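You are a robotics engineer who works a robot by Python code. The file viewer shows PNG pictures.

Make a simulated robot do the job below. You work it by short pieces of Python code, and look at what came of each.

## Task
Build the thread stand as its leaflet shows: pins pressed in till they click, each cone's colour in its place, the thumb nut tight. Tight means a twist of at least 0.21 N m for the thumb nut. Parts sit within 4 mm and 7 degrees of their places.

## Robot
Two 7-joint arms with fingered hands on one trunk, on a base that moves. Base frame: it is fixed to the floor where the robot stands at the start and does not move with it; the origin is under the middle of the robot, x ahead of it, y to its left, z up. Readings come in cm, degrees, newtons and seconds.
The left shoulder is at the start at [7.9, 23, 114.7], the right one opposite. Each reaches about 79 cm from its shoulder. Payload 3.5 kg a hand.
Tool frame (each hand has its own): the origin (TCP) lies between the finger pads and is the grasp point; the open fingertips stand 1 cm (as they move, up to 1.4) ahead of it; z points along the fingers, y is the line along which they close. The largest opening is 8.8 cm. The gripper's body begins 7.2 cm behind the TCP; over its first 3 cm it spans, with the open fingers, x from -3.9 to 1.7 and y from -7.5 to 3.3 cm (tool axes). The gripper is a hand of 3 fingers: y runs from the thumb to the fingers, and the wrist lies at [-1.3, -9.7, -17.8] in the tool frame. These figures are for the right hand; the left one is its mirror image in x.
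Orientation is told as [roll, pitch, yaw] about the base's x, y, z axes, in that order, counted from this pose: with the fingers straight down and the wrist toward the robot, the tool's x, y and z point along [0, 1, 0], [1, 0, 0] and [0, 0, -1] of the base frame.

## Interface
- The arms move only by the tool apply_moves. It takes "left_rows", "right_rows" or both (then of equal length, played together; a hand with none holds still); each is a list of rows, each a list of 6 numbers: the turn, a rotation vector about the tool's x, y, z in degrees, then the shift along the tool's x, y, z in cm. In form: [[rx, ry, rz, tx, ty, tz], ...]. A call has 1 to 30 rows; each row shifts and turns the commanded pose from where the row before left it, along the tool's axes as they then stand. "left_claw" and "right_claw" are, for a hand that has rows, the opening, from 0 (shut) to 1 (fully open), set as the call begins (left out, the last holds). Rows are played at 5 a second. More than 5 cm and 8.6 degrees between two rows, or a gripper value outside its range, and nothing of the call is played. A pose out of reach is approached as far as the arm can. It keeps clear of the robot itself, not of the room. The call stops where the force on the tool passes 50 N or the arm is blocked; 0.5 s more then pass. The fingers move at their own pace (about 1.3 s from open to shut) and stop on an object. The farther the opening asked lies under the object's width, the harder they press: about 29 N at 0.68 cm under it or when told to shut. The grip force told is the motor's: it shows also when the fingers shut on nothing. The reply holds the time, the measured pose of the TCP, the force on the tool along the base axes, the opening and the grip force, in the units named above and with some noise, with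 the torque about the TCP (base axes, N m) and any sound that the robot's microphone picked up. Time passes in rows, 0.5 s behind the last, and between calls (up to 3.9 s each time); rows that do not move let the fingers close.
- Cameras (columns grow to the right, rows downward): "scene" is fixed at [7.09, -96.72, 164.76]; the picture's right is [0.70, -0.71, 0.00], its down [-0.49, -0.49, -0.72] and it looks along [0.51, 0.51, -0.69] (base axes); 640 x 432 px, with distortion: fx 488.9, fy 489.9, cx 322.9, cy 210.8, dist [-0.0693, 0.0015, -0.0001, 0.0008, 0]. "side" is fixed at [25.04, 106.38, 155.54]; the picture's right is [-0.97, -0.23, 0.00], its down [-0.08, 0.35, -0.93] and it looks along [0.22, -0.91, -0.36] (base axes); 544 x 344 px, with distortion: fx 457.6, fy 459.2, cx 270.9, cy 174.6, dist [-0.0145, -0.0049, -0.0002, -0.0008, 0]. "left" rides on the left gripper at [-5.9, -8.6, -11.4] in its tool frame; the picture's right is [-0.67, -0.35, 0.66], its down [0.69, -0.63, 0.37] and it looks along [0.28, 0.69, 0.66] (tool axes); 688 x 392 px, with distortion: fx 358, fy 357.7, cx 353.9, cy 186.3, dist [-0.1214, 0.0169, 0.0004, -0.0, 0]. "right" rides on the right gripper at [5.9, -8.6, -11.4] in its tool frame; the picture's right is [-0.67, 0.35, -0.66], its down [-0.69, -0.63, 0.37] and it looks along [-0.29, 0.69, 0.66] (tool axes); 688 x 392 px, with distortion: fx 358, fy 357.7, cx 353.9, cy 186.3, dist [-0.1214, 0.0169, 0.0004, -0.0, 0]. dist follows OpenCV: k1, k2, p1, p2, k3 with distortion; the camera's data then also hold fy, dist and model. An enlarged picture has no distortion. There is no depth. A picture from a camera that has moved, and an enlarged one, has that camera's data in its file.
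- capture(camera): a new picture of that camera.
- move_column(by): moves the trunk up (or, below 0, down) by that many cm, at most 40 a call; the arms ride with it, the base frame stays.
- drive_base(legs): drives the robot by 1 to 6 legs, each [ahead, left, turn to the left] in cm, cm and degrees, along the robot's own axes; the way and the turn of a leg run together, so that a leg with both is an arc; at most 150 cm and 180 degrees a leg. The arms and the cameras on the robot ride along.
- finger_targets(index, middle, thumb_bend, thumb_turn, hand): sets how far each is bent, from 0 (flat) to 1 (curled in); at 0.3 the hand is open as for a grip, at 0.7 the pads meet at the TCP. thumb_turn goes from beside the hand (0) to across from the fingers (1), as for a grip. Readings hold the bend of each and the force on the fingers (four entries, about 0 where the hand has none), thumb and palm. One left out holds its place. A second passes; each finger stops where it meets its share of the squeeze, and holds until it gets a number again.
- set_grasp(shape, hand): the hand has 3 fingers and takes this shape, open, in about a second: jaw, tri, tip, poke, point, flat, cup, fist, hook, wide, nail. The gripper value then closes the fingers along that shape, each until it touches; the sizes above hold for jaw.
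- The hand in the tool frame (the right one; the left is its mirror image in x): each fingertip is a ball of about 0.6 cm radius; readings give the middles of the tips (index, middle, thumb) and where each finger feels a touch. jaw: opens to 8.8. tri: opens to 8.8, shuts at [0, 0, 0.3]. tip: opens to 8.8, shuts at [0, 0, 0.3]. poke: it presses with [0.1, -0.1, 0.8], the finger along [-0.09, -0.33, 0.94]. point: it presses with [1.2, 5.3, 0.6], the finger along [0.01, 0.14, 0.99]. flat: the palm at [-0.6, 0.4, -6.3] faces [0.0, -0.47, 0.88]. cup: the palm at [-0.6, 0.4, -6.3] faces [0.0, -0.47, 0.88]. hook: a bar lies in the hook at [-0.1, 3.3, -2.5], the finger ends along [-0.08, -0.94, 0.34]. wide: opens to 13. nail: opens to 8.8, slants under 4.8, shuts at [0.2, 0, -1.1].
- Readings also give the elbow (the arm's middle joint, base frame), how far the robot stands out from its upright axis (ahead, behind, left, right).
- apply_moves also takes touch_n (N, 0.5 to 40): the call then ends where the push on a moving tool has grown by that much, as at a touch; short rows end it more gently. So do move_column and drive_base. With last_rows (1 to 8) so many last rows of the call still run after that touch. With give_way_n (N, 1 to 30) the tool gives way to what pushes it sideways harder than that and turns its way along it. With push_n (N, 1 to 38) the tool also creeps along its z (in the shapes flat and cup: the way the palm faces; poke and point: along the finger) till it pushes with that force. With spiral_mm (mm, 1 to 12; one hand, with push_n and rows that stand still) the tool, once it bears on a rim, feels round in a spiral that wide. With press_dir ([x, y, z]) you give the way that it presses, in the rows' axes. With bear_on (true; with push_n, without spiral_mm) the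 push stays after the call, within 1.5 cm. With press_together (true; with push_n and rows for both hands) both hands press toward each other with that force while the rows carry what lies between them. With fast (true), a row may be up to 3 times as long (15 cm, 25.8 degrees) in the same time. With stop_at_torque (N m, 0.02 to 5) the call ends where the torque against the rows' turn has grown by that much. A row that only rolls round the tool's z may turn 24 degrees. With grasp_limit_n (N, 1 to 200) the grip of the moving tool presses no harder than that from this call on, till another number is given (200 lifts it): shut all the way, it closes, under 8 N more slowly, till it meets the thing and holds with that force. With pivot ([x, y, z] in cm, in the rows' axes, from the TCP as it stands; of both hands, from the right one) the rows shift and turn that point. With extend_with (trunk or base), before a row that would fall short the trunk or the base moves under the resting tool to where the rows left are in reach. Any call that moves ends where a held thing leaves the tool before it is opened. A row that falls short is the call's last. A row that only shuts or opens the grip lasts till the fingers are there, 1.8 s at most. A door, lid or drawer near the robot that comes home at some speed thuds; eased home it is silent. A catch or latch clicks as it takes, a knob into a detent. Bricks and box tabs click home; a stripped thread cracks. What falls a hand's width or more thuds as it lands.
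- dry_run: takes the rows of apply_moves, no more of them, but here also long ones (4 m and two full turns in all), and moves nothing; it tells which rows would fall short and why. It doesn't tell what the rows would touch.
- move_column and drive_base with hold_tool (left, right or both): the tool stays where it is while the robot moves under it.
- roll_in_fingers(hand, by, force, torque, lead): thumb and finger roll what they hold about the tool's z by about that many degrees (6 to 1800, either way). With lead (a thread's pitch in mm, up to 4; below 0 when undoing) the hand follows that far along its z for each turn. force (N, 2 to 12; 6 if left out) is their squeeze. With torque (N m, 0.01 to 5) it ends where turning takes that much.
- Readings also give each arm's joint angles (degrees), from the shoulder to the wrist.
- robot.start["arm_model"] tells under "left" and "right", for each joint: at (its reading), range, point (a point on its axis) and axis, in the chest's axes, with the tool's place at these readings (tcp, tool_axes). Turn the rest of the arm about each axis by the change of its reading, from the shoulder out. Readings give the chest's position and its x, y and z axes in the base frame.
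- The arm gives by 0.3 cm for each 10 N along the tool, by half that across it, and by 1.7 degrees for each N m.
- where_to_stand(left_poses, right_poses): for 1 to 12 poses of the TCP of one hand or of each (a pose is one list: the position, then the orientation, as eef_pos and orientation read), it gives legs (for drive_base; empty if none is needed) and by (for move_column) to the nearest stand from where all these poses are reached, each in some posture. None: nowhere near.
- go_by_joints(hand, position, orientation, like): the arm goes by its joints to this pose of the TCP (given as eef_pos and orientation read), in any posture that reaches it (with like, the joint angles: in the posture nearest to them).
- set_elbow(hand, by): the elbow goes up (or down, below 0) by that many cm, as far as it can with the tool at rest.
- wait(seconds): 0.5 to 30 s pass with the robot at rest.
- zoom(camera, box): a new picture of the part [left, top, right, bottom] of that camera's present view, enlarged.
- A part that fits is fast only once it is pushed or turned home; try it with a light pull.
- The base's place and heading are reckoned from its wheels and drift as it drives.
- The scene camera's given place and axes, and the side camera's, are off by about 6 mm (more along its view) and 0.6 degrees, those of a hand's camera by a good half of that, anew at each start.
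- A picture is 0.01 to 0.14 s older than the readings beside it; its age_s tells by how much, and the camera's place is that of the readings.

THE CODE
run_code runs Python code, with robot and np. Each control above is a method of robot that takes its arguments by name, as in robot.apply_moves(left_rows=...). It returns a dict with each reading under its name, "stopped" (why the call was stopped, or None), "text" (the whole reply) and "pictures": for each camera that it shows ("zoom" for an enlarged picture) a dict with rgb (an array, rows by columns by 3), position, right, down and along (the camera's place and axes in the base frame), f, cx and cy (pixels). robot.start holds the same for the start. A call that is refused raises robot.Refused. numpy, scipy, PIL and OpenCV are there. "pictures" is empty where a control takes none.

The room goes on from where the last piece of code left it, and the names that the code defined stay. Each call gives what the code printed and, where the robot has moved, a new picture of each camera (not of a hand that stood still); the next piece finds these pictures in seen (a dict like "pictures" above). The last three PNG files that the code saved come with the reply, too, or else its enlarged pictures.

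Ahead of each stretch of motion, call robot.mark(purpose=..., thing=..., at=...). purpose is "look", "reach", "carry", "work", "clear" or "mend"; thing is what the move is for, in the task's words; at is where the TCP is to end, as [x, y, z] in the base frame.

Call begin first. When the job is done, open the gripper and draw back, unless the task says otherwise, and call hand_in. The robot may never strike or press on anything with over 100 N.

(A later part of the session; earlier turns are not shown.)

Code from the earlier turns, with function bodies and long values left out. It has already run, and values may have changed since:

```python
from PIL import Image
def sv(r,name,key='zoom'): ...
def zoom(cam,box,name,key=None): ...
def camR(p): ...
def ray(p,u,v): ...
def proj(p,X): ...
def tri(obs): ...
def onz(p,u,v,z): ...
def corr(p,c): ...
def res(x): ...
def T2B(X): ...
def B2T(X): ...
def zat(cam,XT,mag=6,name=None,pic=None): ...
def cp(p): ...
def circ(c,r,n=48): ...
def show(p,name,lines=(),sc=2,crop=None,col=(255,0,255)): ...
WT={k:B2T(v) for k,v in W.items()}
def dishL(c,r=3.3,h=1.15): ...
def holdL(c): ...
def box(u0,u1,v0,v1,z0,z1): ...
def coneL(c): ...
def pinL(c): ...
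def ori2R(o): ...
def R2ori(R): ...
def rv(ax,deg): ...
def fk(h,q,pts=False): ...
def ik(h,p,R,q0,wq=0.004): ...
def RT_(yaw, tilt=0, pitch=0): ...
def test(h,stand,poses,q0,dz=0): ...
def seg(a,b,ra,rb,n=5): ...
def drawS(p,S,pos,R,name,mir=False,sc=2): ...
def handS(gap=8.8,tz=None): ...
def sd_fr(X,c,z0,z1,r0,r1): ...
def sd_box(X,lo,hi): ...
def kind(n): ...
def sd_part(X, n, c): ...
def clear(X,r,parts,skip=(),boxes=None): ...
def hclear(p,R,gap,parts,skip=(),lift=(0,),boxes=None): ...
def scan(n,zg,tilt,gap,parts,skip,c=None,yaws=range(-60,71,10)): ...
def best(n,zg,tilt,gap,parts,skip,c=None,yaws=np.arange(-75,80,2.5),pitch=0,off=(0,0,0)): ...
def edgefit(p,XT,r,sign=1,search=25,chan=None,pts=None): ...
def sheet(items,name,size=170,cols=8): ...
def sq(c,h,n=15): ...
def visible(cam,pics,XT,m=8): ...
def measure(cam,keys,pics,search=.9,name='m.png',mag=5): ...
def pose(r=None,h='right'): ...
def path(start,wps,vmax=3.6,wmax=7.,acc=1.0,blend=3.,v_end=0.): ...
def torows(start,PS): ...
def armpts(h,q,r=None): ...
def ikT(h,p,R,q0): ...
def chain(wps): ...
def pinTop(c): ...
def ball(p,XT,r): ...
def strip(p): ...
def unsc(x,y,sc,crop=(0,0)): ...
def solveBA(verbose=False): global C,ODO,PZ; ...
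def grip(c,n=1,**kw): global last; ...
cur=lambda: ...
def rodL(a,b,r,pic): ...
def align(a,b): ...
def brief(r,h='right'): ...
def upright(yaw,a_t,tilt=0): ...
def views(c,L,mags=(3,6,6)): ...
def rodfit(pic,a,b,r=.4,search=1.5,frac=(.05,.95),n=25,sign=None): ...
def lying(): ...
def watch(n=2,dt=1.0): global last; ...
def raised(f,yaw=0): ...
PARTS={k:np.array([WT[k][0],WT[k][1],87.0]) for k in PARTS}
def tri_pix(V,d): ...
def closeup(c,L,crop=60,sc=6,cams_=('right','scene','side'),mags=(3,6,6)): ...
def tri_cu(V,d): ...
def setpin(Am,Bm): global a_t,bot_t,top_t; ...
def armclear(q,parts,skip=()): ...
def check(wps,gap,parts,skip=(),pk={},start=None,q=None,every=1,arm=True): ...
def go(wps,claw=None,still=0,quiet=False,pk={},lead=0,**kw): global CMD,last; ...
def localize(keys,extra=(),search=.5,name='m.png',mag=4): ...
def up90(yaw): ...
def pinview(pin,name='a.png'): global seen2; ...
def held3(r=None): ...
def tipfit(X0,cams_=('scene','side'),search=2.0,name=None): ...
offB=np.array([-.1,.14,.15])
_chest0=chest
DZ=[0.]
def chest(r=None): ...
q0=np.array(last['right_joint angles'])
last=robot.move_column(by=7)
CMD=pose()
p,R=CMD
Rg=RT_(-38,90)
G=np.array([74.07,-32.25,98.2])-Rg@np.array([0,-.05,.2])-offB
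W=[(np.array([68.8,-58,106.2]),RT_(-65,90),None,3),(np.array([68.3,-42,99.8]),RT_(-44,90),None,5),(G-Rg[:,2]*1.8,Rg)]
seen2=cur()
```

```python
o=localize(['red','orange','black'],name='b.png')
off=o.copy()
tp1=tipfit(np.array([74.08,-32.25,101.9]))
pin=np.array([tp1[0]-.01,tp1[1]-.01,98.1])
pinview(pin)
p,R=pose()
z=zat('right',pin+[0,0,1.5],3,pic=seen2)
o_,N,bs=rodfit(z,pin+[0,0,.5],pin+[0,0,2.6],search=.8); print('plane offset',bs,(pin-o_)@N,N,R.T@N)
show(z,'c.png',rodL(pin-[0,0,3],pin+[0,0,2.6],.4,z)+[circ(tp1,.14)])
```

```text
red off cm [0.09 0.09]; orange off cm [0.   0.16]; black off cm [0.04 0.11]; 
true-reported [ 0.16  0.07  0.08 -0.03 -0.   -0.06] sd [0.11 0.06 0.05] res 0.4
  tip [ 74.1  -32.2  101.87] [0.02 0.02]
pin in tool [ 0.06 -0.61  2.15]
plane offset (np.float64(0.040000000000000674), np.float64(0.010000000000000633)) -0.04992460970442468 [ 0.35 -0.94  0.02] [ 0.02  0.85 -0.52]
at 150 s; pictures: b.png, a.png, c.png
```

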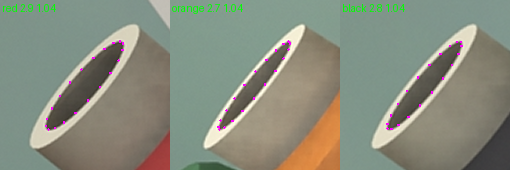

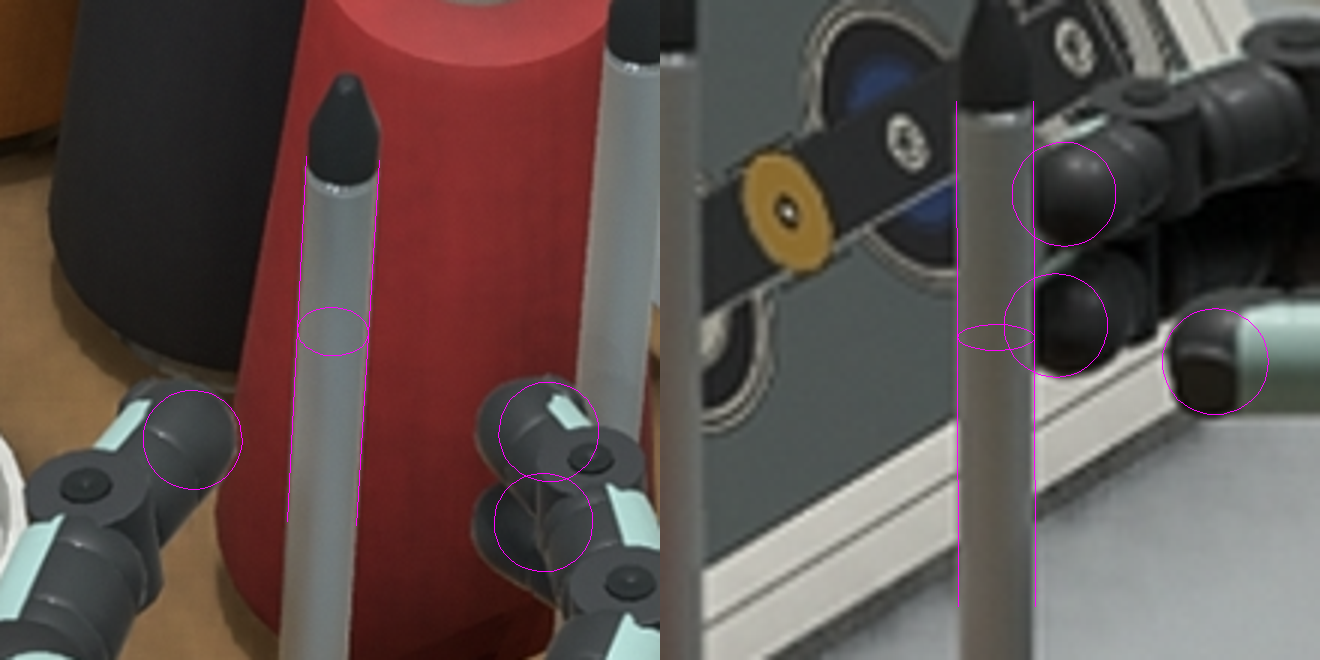

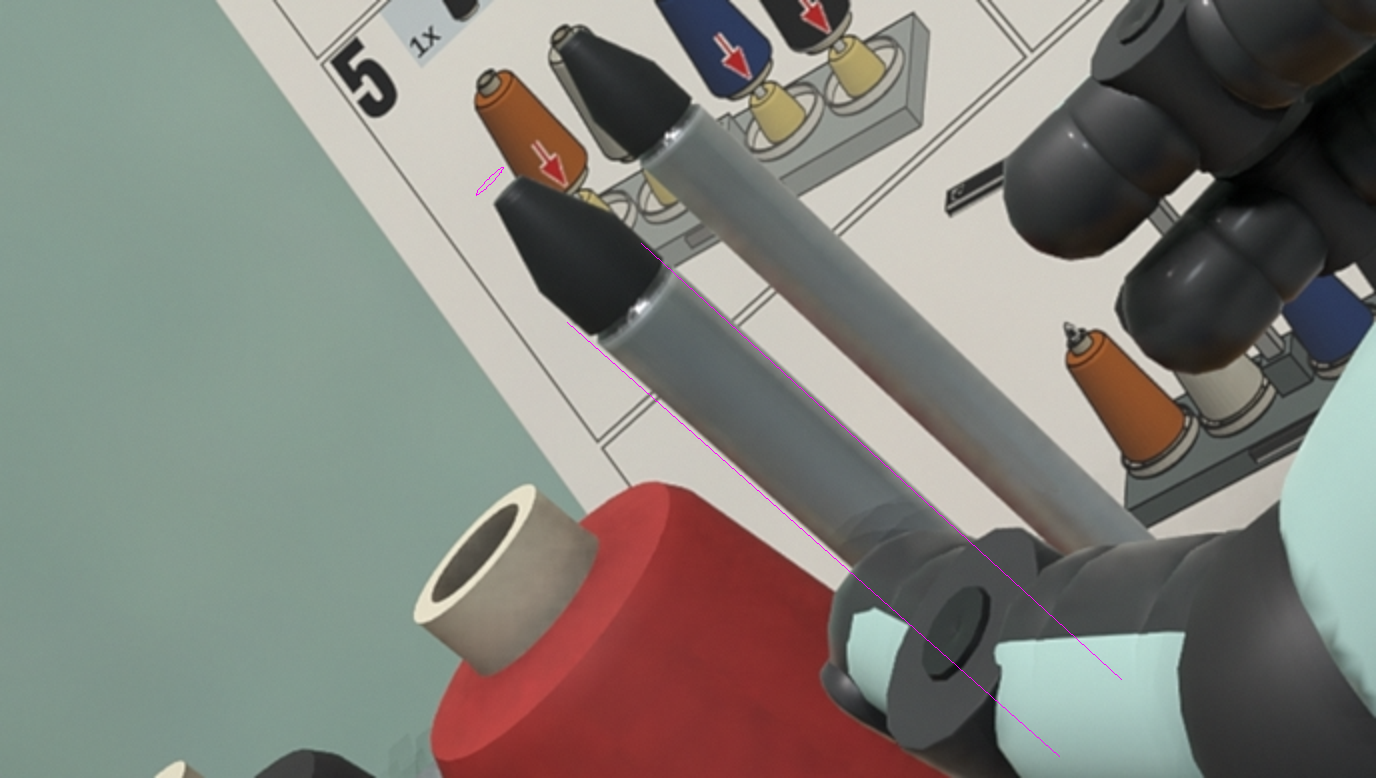

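```python
off=np.array([.1,.14,.1])
p,R=CMD
go([(p+R@np.array([0,-.45,1.94]),R)],pk=dict(vmax=1.2),still=1,claw=.24)
pinview(pin)
z=zat('right',pin+[0,0,1.5],3,pic=seen2)
o_,N,bs=rodfit(z,pin+[0,0,.8],pin+[0,0,2.6],search=.8); print('plane offset',bs,(pin-o_)@N,N,R.T@N)
```

```text
rows 4 miss [ 0.1  -0.02 -0.1 ] [-0.1  0.  -0. ]
t 151.6 stop None | T [ 73.94 -32.3   97.93] ori [ 89.9   0.  -38.1] F [1.3 0.1 0.8] M [-0.01 -0.   -0.01] gap 2.19 grip 0.1 
   tips [[0.56, 1.6, 0.37], [-0.84, 1.54, 0.3], [0.09, -1.62, 0.15]] ff [0.0, 0.0, 0.0, 0.1, 0.0, 0.0] 
   q [4.6, 10.3, 0.1, 111.3, 42.4, -25.6, 73.2] elbow [ 28. -43.  90.] chest z 119.72
   touch None meanF None
pin in tool [ 0.07  0.07 -0.01]
plane offset (np.float64(0.1400000000000008), np.float64(0.16500000000000078)) -0.1269590545346884 [ 0.25 -0.97 -0.02] [-0.02  0.79 -0.61]
at 152 s; pictures: scene, right, side, a.png
```

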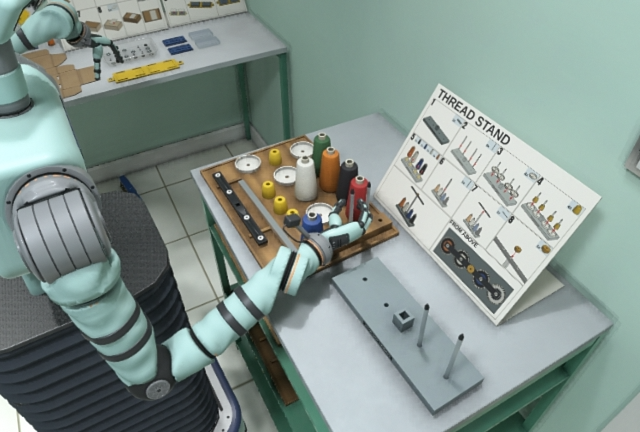

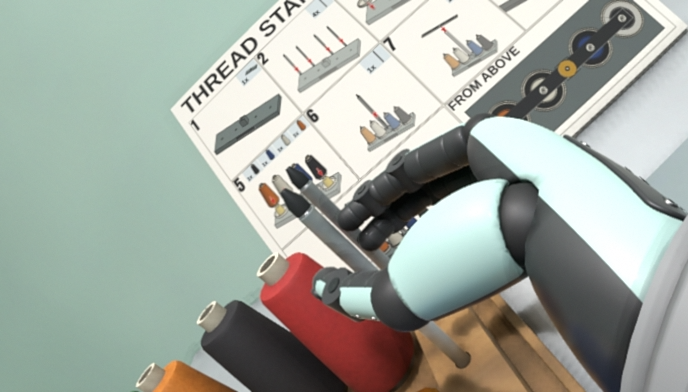

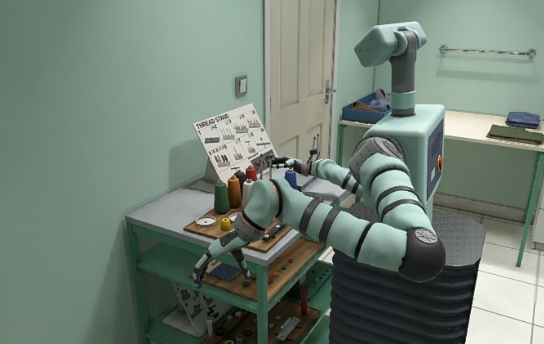

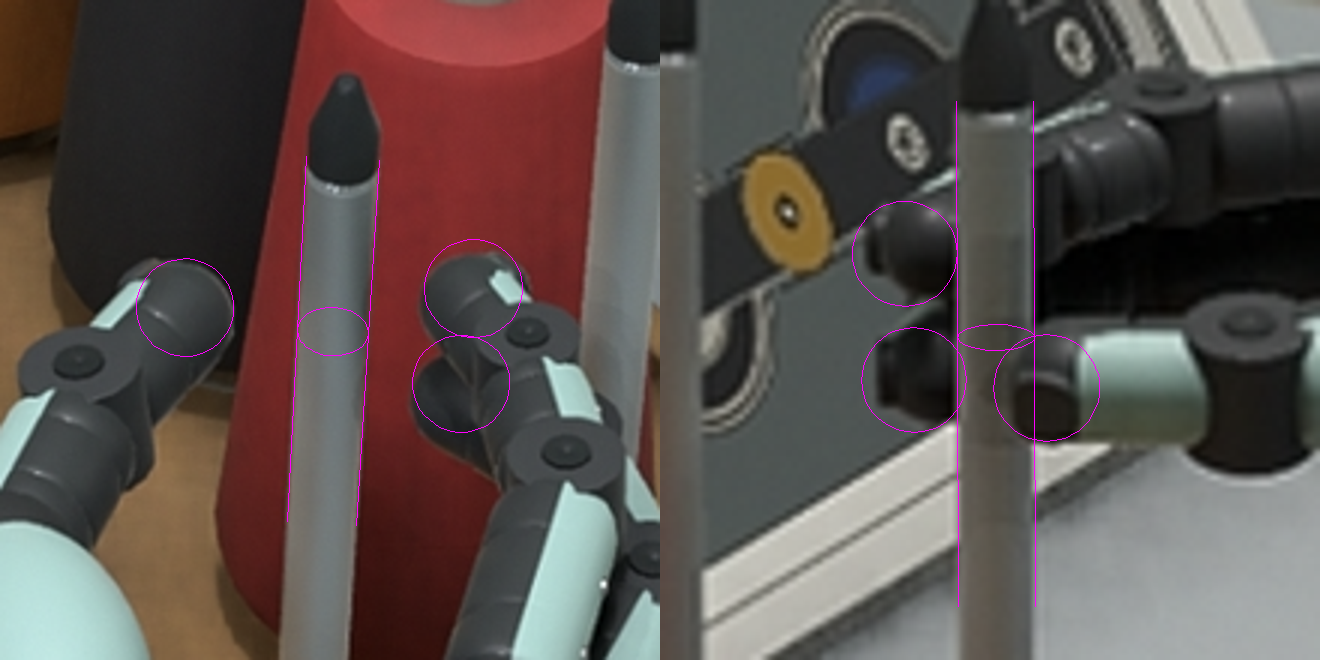

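```python
grip(0,n=3,grasp_limit_n=4)
f=last['right_finger forces']
if f[0]>1.5 and f[1]>.7 and f[4]>3: grip(0,n=1,grasp_limit_n=7)
```

```text
t 153.1 stop None | T [ 73.95 -32.32  97.93] ori [ 89.9   0.  -38.1] F [0.9 0.1 0.6] M [-0.04 -0.01  0.03] gap 0.22 grip 4.8 
   tips [[0.48, 0.64, 0.29], [-0.92, 0.55, 0.37], [0.05, -1.04, 0.26]] ff [1.6, 3.0, 0.0, 0.1, 4.5, 0.0] 
   q [4.6, 10.3, 0.1, 111.3, 42.4, -25.6, 73.2] elbow [ 28. -43.  90.] chest z 119.72
   touch [[0.5, 0.19, 0.36], [-0.86, 0.23, 0.43], [0.04, -0.58, 0.37]] meanF [ 0.16 -0.04  0.16]
t 153.5 stop None | T [ 73.95 -32.32  97.94] ori [ 89.9   0.  -38.1] F [ 0.4 -1.6  1.2] M [-0.05  0.01 -0.02] gap 0.15 grip 7.2 
   tips [[0.48, 0.64, 0.29], [-0.96, 0.7, 0.34], [0.05, -1.04, 0.26]] ff [3.5, 3.7, 0.1, 0.1, 6.9, 0.1] 
   q [4.6, 10.3, 0.1, 111.3, 42.4, -25.6, 73.2] elbow [ 28. -43.  90.] chest z 119.72
   touch [[0.49, 0.17, 0.26], [-0.95, 0.27, 0.42], [0.02, -0.58, 0.29]] meanF [0.16 0.16 0.21]
at 154 s; pictures: scene, right, side
```

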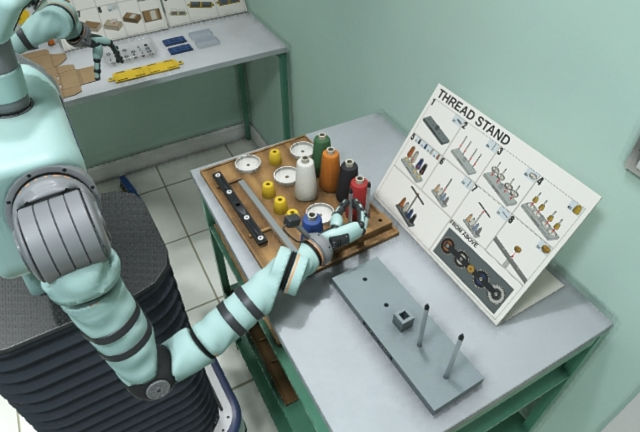

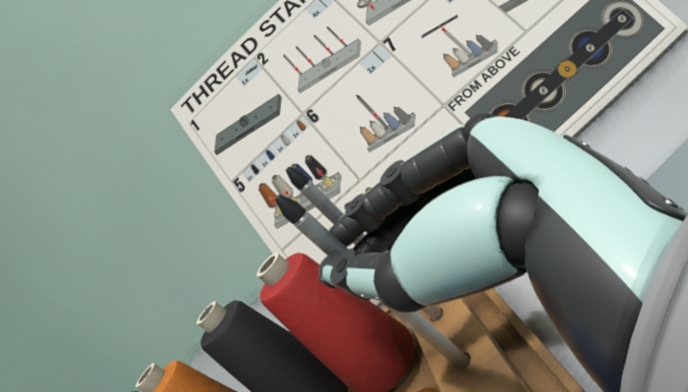

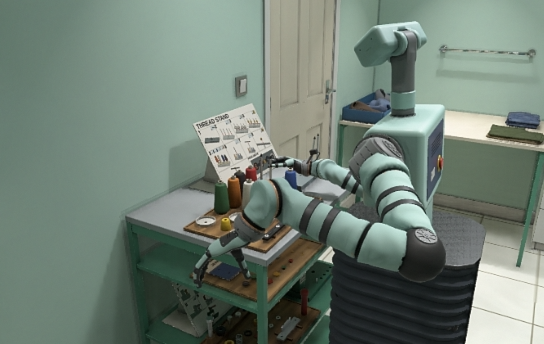

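```python
seen2=cur(); tp=tipfit(np.array([74.08,-32.1,101.9]),name='b.png')
foot=np.array([74.07,-32.26,87.05]); a=(tp-foot)/np.linalg.norm(tp-foot); print(a)
pin=foot+a*(98.05-foot[2])/a[2]
pinview(pin)
```

```text
tip [ 73.94 -31.98 101.88] [0. 0.]
[-0.01  0.02  1.  ]
pin in tool [ 0.01 -0.14  0.06]
at 154 s; pictures: b.png, a.png
```

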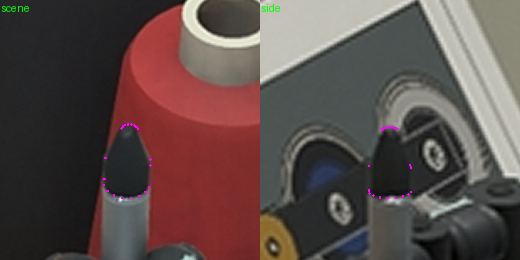

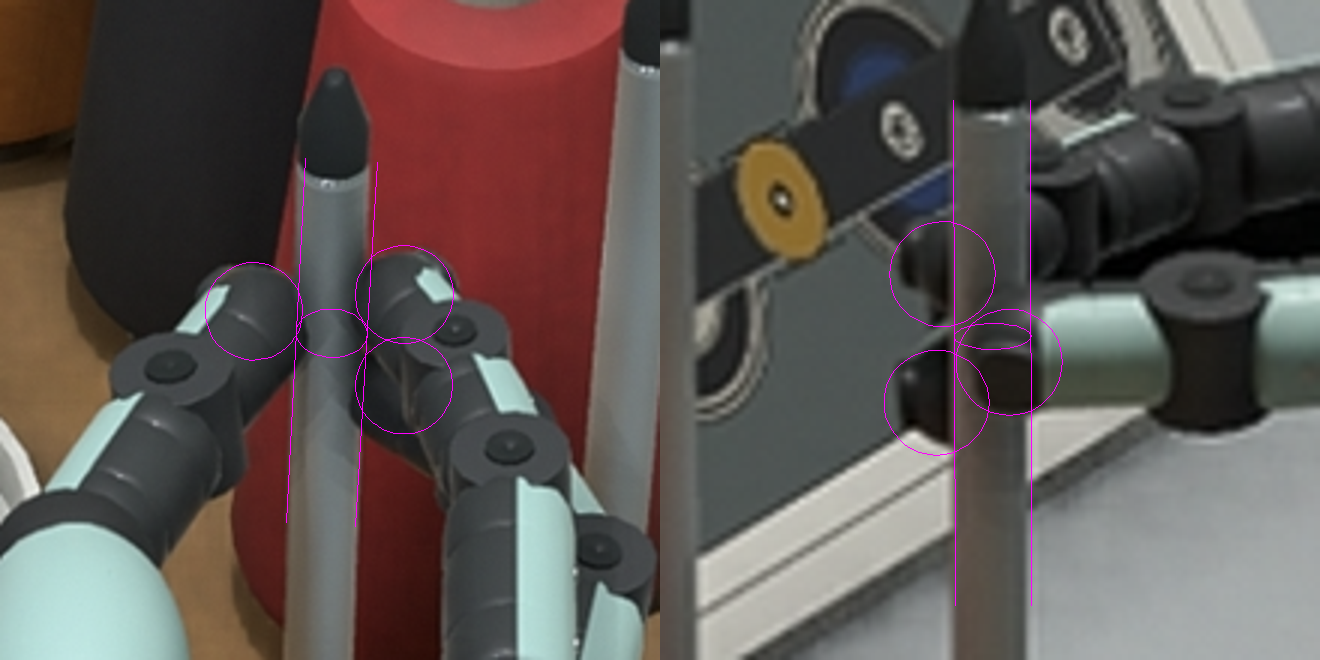

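```python
p,R=CMD
PARTS.pop('pin1',None)
Rp=RT_(-70,90); hole=WT['b1'].copy()
Pp_=np.array([hole[0],hole[1],100.35])-Rp@np.array([0,-.2,.35])-np.array([-.08,.12,.12])
W=[(p+[0,0,3.3],R,1.3,1.0),(np.array([71.5,-41,101.6]),RT_(-52,90),None,4),(Pp_,Rp)]
check(W,.8,PARTS,start=CMD,pk=dict(vmax=2.6,wmax=5,acc=.6))
robot.mark(purpose='carry',thing='third pin',at=list(T2B(Pp_-[0,0,1.8])))
go(W,pk=dict(vmax=2.6,wmax=5,acc=.6),still=1)
seen2=cur()
p,R=pose(); tp=tipfit(np.array([hole[0],hole[1],104.2]),name='b.png')
V=closeup(hole+[0,0,.5],lambda z:[circ(hole,.46),circ(hole+[0,0,1],.4)],crop=70)
```

```text
14 rows: 2.2pin2 2.2pin2 2.2pin2 2.7pin2 4.0pin2 6.0pin2 7.3blue 8.9blue 8.9socke 7.9socke 7.1pinB2 5.9pinB2 5.1pinB2 4.7pinB2
   arm (np.float64(4.1), 'table', 0) q end [  1.   0.  23. 119.  19. -30.  90.] elbow [ 25. -39.  89.] err 0.00
rows 15 miss [0.17 0.05 0.19] [-0.5  0.2  0.2]
t 156.8 stop None | T [ 70.22 -51.2  100.42] ori [ 89.6  -0.4 -69.8] F [ 0.1 -0.4 -0.1] M [-0.01  0.03 -0.03] gap 0.18 grip 7.2 
   tips [[0.44, 0.66, 0.33], [-0.88, 0.58, 0.38], [-0.08, -0.89, 0.31]] ff [4.3, 3.3, 0.1, 0.1, 7.6, 0.0] 
   q [-0.5, 3.2, 20.3, 120.4, 14.1, -30.2, 96.5] elbow [ 25. -40.  89.] chest z 119.65
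   touch [[0.53, 0.28, 0.35], [-0.88, 0.2, 0.41], [0.02, -0.58, 0.33]] meanF None
  tip [ 70.41 -51.08 104.12] [0.02 0.02]
at 157 s; pictures: scene, right, side, b.png, a.png
```

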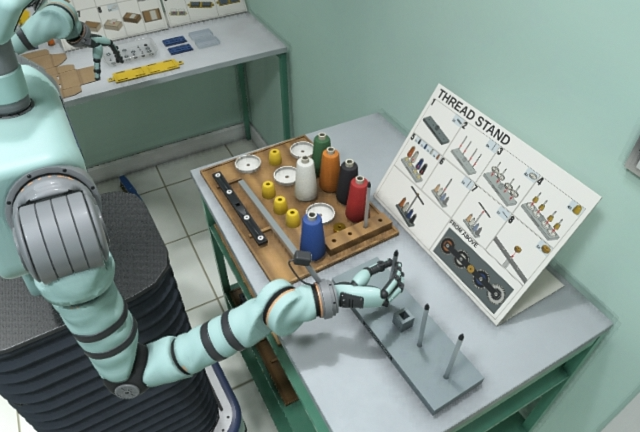

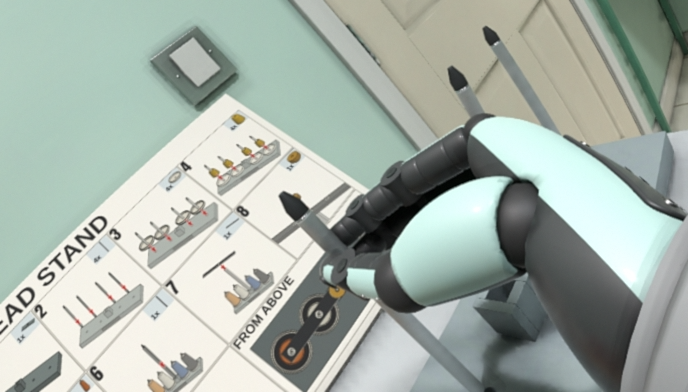

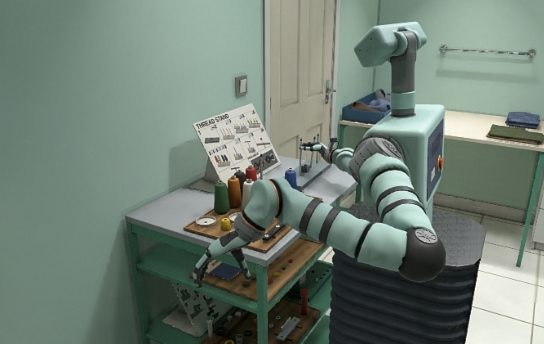

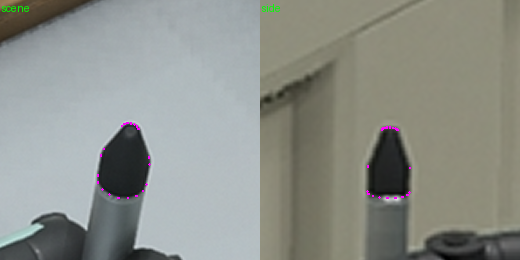

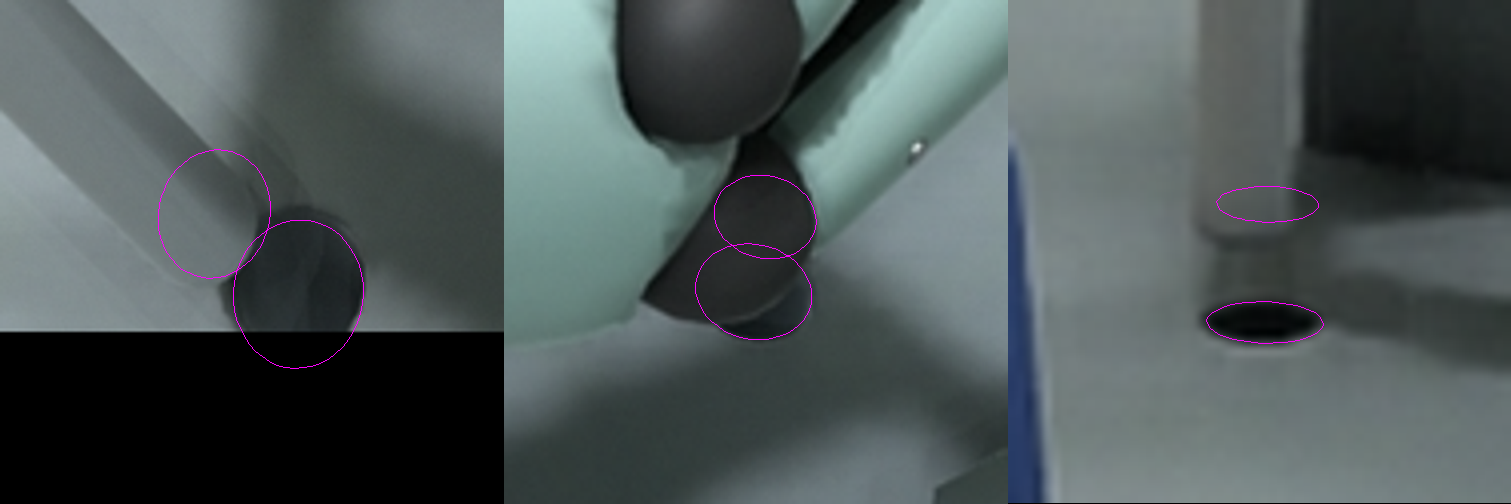

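```python
def footfit(hole,tp,h=.9,name='a.png'):
    """offset of the held pin's foot from the hole (table frame), by the hand and side cameras; each sees hole and pin together"""
    A=[];b=[];ims=[]
    for cam,mag,top in [('right',2,6.),('side',6,6.)]:
        z=zat(cam,hole+[0,0,2.],mag,pic=seen2); q=cp(z); dep=(T2B(hole)-q['position'])@q['along']
        uv,d,s,sc_,E=edgefit(z,hole,.46,1,.35*z['f']/dep)
        hv=B2T(onz(q,*uv,hole[2]))
        f0=hole+[0,0,h]; a_=(tp-f0)/np.linalg.norm(tp-f0)
        o_,N,bs=rodfit(z,f0+a_*.5,f0+a_*top,search=.6)
        if cam=='side': hv=hole+(hv-hole)@N*N
        A.append(N[:2]); b.append((o_-(hv+[0,0,h]))@N)
        X=lambda t:(f0+a_*t)+N*((o_-(f0+a_*t))@N)
        print(cam,'hole seen off',(hv-hole).round(2),'N',N.round(2),'foot off',round(b[-1],3),'tip off plane',round((o_-tp)@N,2),np.round(bs,2))
        u,v=proj(q,T2B(hole+[0,0,2])).astype(int); k=int(z['f']/dep*3.2)
        ims.append(show(z,None,rodL(X(0),X(top),.4,z)+[circ(hv,.46)],sc=330/k,crop=(u-k,v-k,u+k,v+k)))
    S=Image.new('RGB',(1320,660)); S.paste(ims[0],(0,0)); S.paste(ims[1],(660,0)); S.save(name)
    d=np.linalg.solve(np.array(A),np.array(b)); print('foot - hole',d); return d
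d=footfit(hole,tp)
```

```text
right hole seen off [ 0.04 -0.06 -0.  ] N [-0.29 -0.96 -0.03] foot off -0.157 tip off plane 0.08 [-0.1  -0.03]
side hole seen off [ 0.05  0.02 -0.  ] N [-0.91 -0.42  0.  ] foot off -0.108 tip off plane -0.16 [-0.16 -0.16]
foot - hole [0.05 0.15]
at 157 s; pictures: a.png
```

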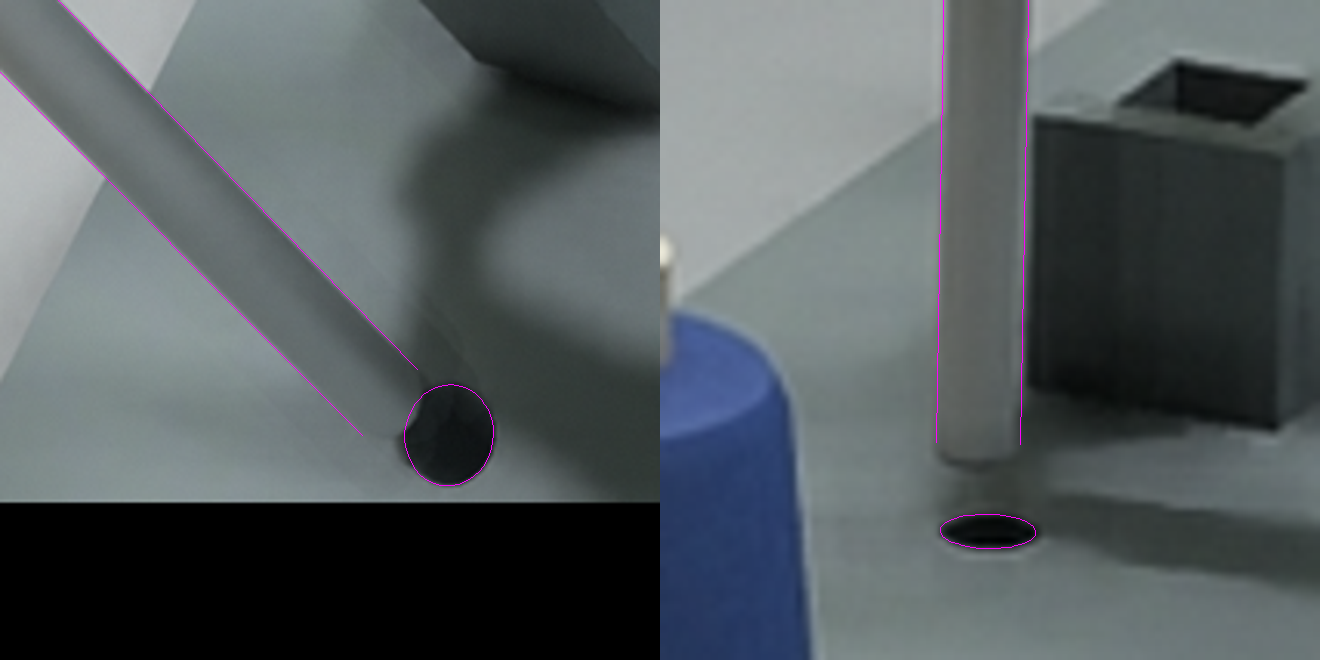

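```python
p,R=CMD; z0=pose()[0][2]
c=p+[-d[0],-d[1]+.01,0]
go([(c+[0,0,-.55],R,.4,.2),(c+[0,0,-1.36],R,.16)],pk=dict(acc=.3),still=1,touch_n=2.5)
print('down',z0-pose()[0][2])
seen2=cur(); tp=tipfit(np.array([70.36,-51.2,102.8]))
V=closeup(hole+[0,0,.5],lambda z:[circ(hole,.46)],crop=70,cams_=('right','side'),mags=(3,6))
```

```text
rows 8 miss [-0.13 -0.28  0.22] [-0.4  0.1  0.2]
t 158.8 stop None | T [ 69.92 -51.65  99.14] ori [ 89.7  -0.4 -69.8] F [-0.2 -0.3  1.3] M [-0.02 -0.06 -0.03] gap 0.18 grip 6.7 
   tips [[0.44, 0.66, 0.33], [-0.88, 0.58, 0.38], [-0.08, -0.89, 0.31]] ff [4.5, 3.4, 0.0, 0.0, 7.6, 0.0] 
   q [-1.7, 3.3, 20.0, 118.5, 13.7, -26.8, 95.4] elbow [ 24. -40.  89.] chest z 119.66
   touch [[0.48, 0.26, 0.29], [-0.8, 0.24, 0.38], [-0.01, -0.54, 0.24]] meanF None
down 1.2800000000000011
  tip [ 70.17 -51.31 102.84] [0.02 0.02]
at 159 s; pictures: scene, right, side, a.png
```

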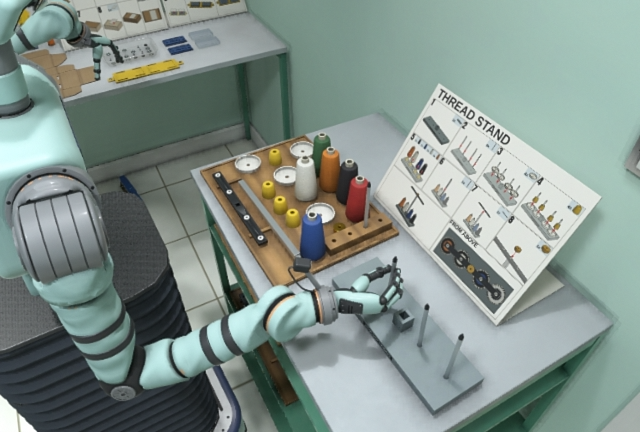

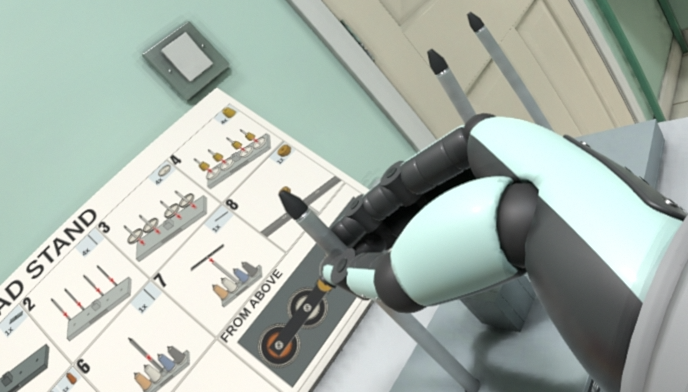

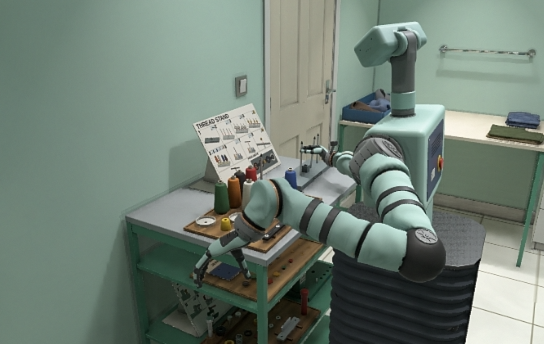

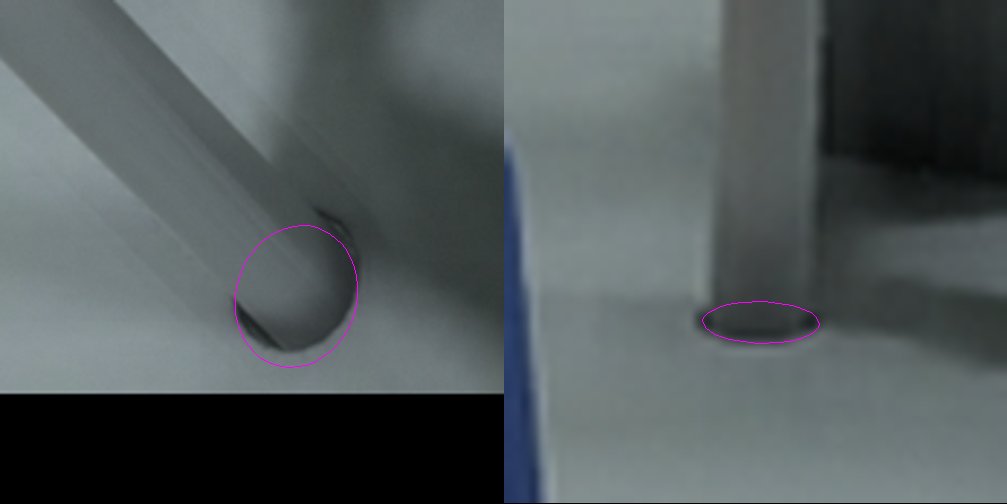

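```python
robot.mark(purpose='work',thing='third pin',at=list(T2B(CMD[0]-[0,0,.6])))
grip(0,n=1,grasp_limit_n=11)
p,R=CMD
go([(p+[.04,.2,-.65],R,.18)],pk=dict(acc=.3),still=1,touch_n=6)
seen2=cur(); tp=tipfit(np.array([70.2,-51.,102.3]),name='a.png')
```

```text
t 159.3 stop None | T [ 69.93 -51.65  99.1 ] ori [ 89.6  -0.4 -69.8] F [-0.5 -0.3  1.7] M [ 0.01 -0.02 -0.02] gap 0.13 grip 11.0 
   tips [[0.6, 0.63, 0.28], [-0.88, 0.58, 0.38], [-0.08, -0.89, 0.31]] ff [6.8, 4.2, 0.0, 0.1, 11.0, 0.0] 
   q [-1.7, 3.3, 20.0, 118.5, 13.7, -26.8, 95.4] elbow [ 24. -40.  89.] chest z 119.65
   touch [[0.56, 0.31, 0.29], [-0.95, 0.23, 0.34], [0.02, -0.56, 0.36]] meanF [-0.41  0.02  1.36]
rows 5 miss [-0.14 -0.03  0.06] [-0.4  0.   0. ]
t 160.7 stop None | T [ 69.91 -51.27  98.38] ori [ 89.7  -0.5 -69.9] F [-0.  -0.3  4.2] M [0.01 0.02 0.  ] gap 0.13 grip 11.1 
   tips [[0.6, 0.63, 0.28], [-0.88, 0.58, 0.38], [0.1, -0.95, 0.31]] ff [6.5, 4.8, 0.0, 0.1, 11.0, 0.0] 
   q [-1.8, 2.7, 19.7, 117.8, 13.0, -25.5, 94.8] elbow [ 24. -40.  89.] chest z 119.62
   touch [[0.55, 0.28, 0.31], [-0.87, 0.3, 0.41], [0.09, -0.53, 0.28]] meanF None
  tip [ 70.23 -50.97 102.37] [0.01 0.01]
at 161 s; pictures: scene, right, side, a.png
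```

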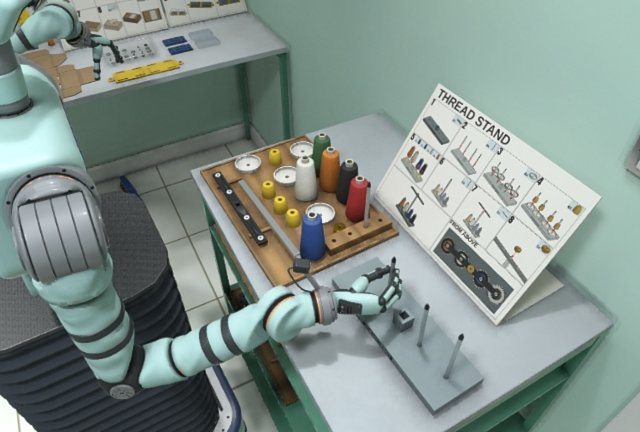

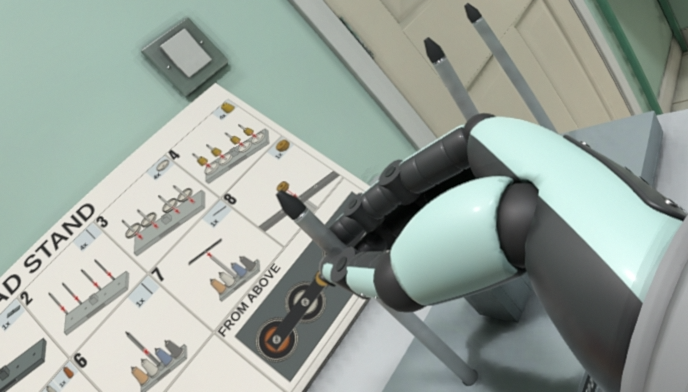

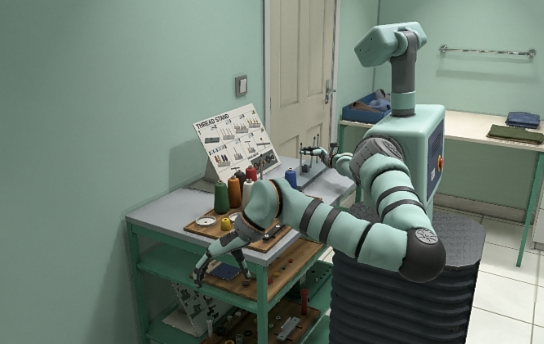

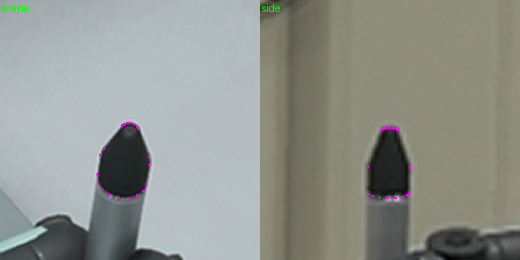

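```python
def heard(r=None):
    r=r or last; print([l for l in r['text'].split('\n') if any(w in l for w in('heard','sound','stop'))])
grip(0,n=1,grasp_limit_n=16)
if held3():
    p,R=CMD
    go([(p+[.02,.08,-1.1],R,.25)],pk=dict(acc=.3),still=1,touch_n=13); heard()
seen2=cur(); tp=tipfit(np.array([70.2,-50.9,102.0]),name='a.png')
```

```text
t 161.3 stop None | T [ 69.9  -51.28  98.39] ori [ 89.7  -0.5 -69.9] F [ 1.  -0.6  2.5] M [ 0.01 -0.04 -0.01] gap 0.21 grip 16.3 
   tips [[0.14, 0.58, 0.15], [-0.83, 0.6, 0.35], [-0.01, -0.87, 0.32]] ff [12.1, 6.9, 0.0, 0.0, 15.2, 0.0] 
   q [-1.8, 2.7, 19.7, 117.8, 13.0, -25.5, 94.8] elbow [ 24. -40.  89.] chest z 119.61
   touch [[0.03, 0.27, 0.4], [-0.69, 0.29, 0.4], [-0.03, -0.44, 0.29]] meanF [ 0.25 -0.42  3.61]
rows 6 miss [ 0.03 -0.11  0.93] [-0.2  0.2  0.1]
t 162.3 stop stopped in row 3 (right hand): the held thing left the tool; the commanded pose is now the measured one | T [ 70.07 -51.28  98.17] ori [ 89.6  -0.4 -69.8] F [1.1 0.3 0.6] M [ 0.01  0.01 -0.02] gap 0.05 grip 13.7 
   tips [[0.46, 0.39, 0.23], [-0.89, 0.14, 0.23], [0.06, -0.33, 0.1]] ff [0.0, 0.0, 0.1, 0.0, 0.0, 0.0] 
   q [-2.0, 2.5, 19.6, 117.2, 12.8, -24.7, 94.5] elbow [ 24. -40.  89.] chest z 119.61
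   >> stopped in row 3 (right hand): the held thing left the tool; the commanded pose is now the measured one
   touch None meanF None
['stopped in row 3 (right hand): the held thing left the tool; the commanded pose is now the measured one']
  tip [ 71.31 -50.35 102.31] [0.01 0.01]
at 162 s; pictures: scene, right, side, a.png
```

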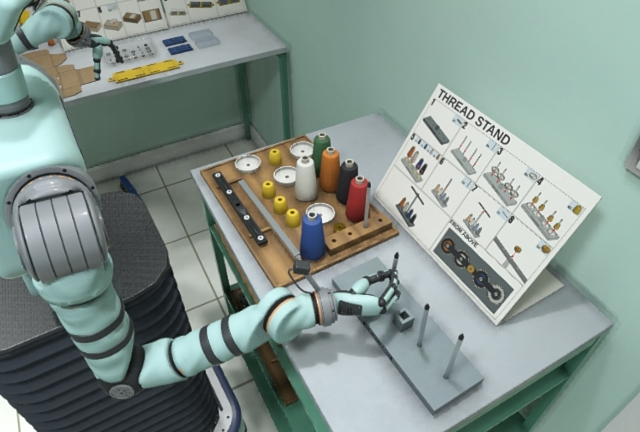

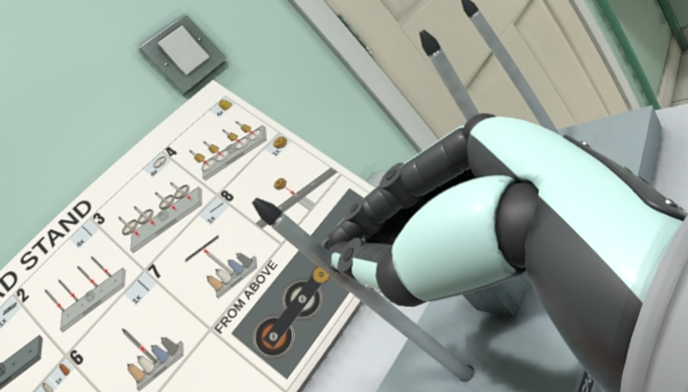

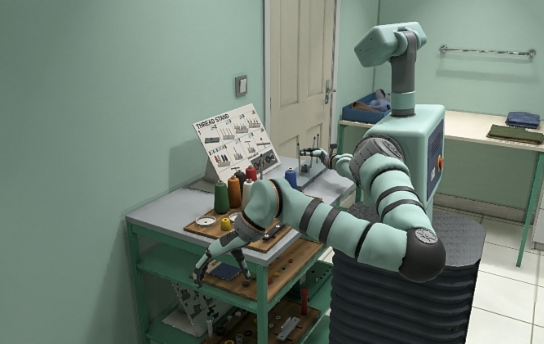

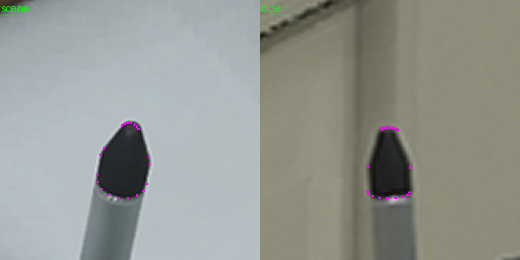

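```python
PARTS['pinB1']=np.array([71.0,-50.5,87.5])
p,R=CMD
Rg=RT_(-35,90); tp2=np.array([78.08,-32.22,101.87])
G=np.array([tp2[0],tp2[1],98.3])-Rg@np.array([0,-.15,.22])-np.array([-.03,.05,.1])
W=[(p-R[:,2]*1.5+[0,2.5,.2],R,None,2),(np.array([73.5,-39.5,98.6]),RT_(-44,90),None,4),(G-Rg[:,2]*1.5,Rg)]
check(W,2.2,PARTS,start=CMD)
check([(G,Rg)],2.2,PARTS,skip=('pin2',),start=W[-1][:2])
```

```text
10 rows: 0.7pinB1 0.0pinB1 -0.3pinB1 -0.2pinB1 1.3pinB1 2.7pinB1 4.8pin2 2.6pin2 1.4pin2 1.0pin2
   arm (np.float64(3.9), 'table', 9) q end [ 12.  27.  -9. 102.  32. -15.  95.] elbow [ 32. -50.  93.] err 0.00
3 rows: 3.5blue 3.0red 2.6red
   arm (np.float64(3.5), 'table', 2) q end [ 14.  25.  -9. 101.  30. -16.  94.] elbow [ 33. -49.  93.] err 0.00
at 162 s; pictures: none, as the robot has not moved
```

```python
W=[(p-R[:,2]*3.4+[0,0,.2],R,None,1.5),(np.array([68.5,-45,98.6]),RT_(-55,90),None,4),(G-Rg[:,2]*5,Rg,None,3),(G-Rg[:,2]*1.5,Rg)]
PS,_=check(W,2.2,PARTS,start=CMD)
if min(hclear(a_,b_,2.2,PARTS)[0] for a_,b_ in PS[1:])>.6:
    robot.mark(purpose='reach',thing='fourth pin',at=list(T2B(G)))
    go(W,claw=.26,still=1)
    seen2=cur()
    off=localize(['red','orange','black','green'],name='b.png')
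    pin=np.array([78.07,-32.23,98.3]); pinview(pin)
    z=zat('right',pin+[0,0,1.5],3,pic=seen2)
    o_,N,bs=rodfit(z,pin+[0,0,.5],pin+[0,0,2.4],search=.8); print('plane offset',bs,(pin-o_)@N,N,R.T@N)
```

```text
11 rows: 0.9pinB1 2.2pinB1 2.5pinB1 1.1pinB1 1.0pinB1 1.9pinB1 2.9pinB1 4.8pin2 2.7pin2 1.4pin2 1.0pin2
   arm (np.float64(3.9), 'table', 10) q end [ 12.  27.  -9. 102.  32. -15.  95.] elbow [ 32. -50.  93.] err 0.00
rows 12 miss [ 0.05 -0.03 -0.25] [ 0.2 -0.3 -0.3]
t 164.8 stop None | T [ 77.29 -33.8   97.95] ori [ 90.3  -0.1 -35.3] F [-0.3 -0.3 -0.3] M [-0.01 -0.01  0.01] gap 2.16 grip 0.1 
   tips [[0.46, 1.75, 0.35], [-0.87, 1.68, 0.34], [0.0, -1.76, 0.3]] ff [0.0, 0.0, 0.1, 0.1, 0.1, 0.0] 
   q [11.4, 25.9, -8.3, 102.8, 33.5, -15.1, 91.5] elbow [ 31. -50.  92.] chest z 119.56
   touch None meanF None
red off cm [ 0.13 -0.08]; black off cm [ 0.1  -0.07]; 
true-reported [-0.    0.15  0.02 -0.02  0.   -0.02] sd [0.12 0.09 0.05] res 0.3
pin in tool [ 0.32 -0.18  1.61]
plane offset (np.float64(0.13500000000000079), np.float64(0.1500000000000008)) -0.13075189341427323 [ 0.36 -0.93 -0.01] [-0.02  1.    0.02]
at 165 s; pictures: scene, right, side, b.png, a.png
```

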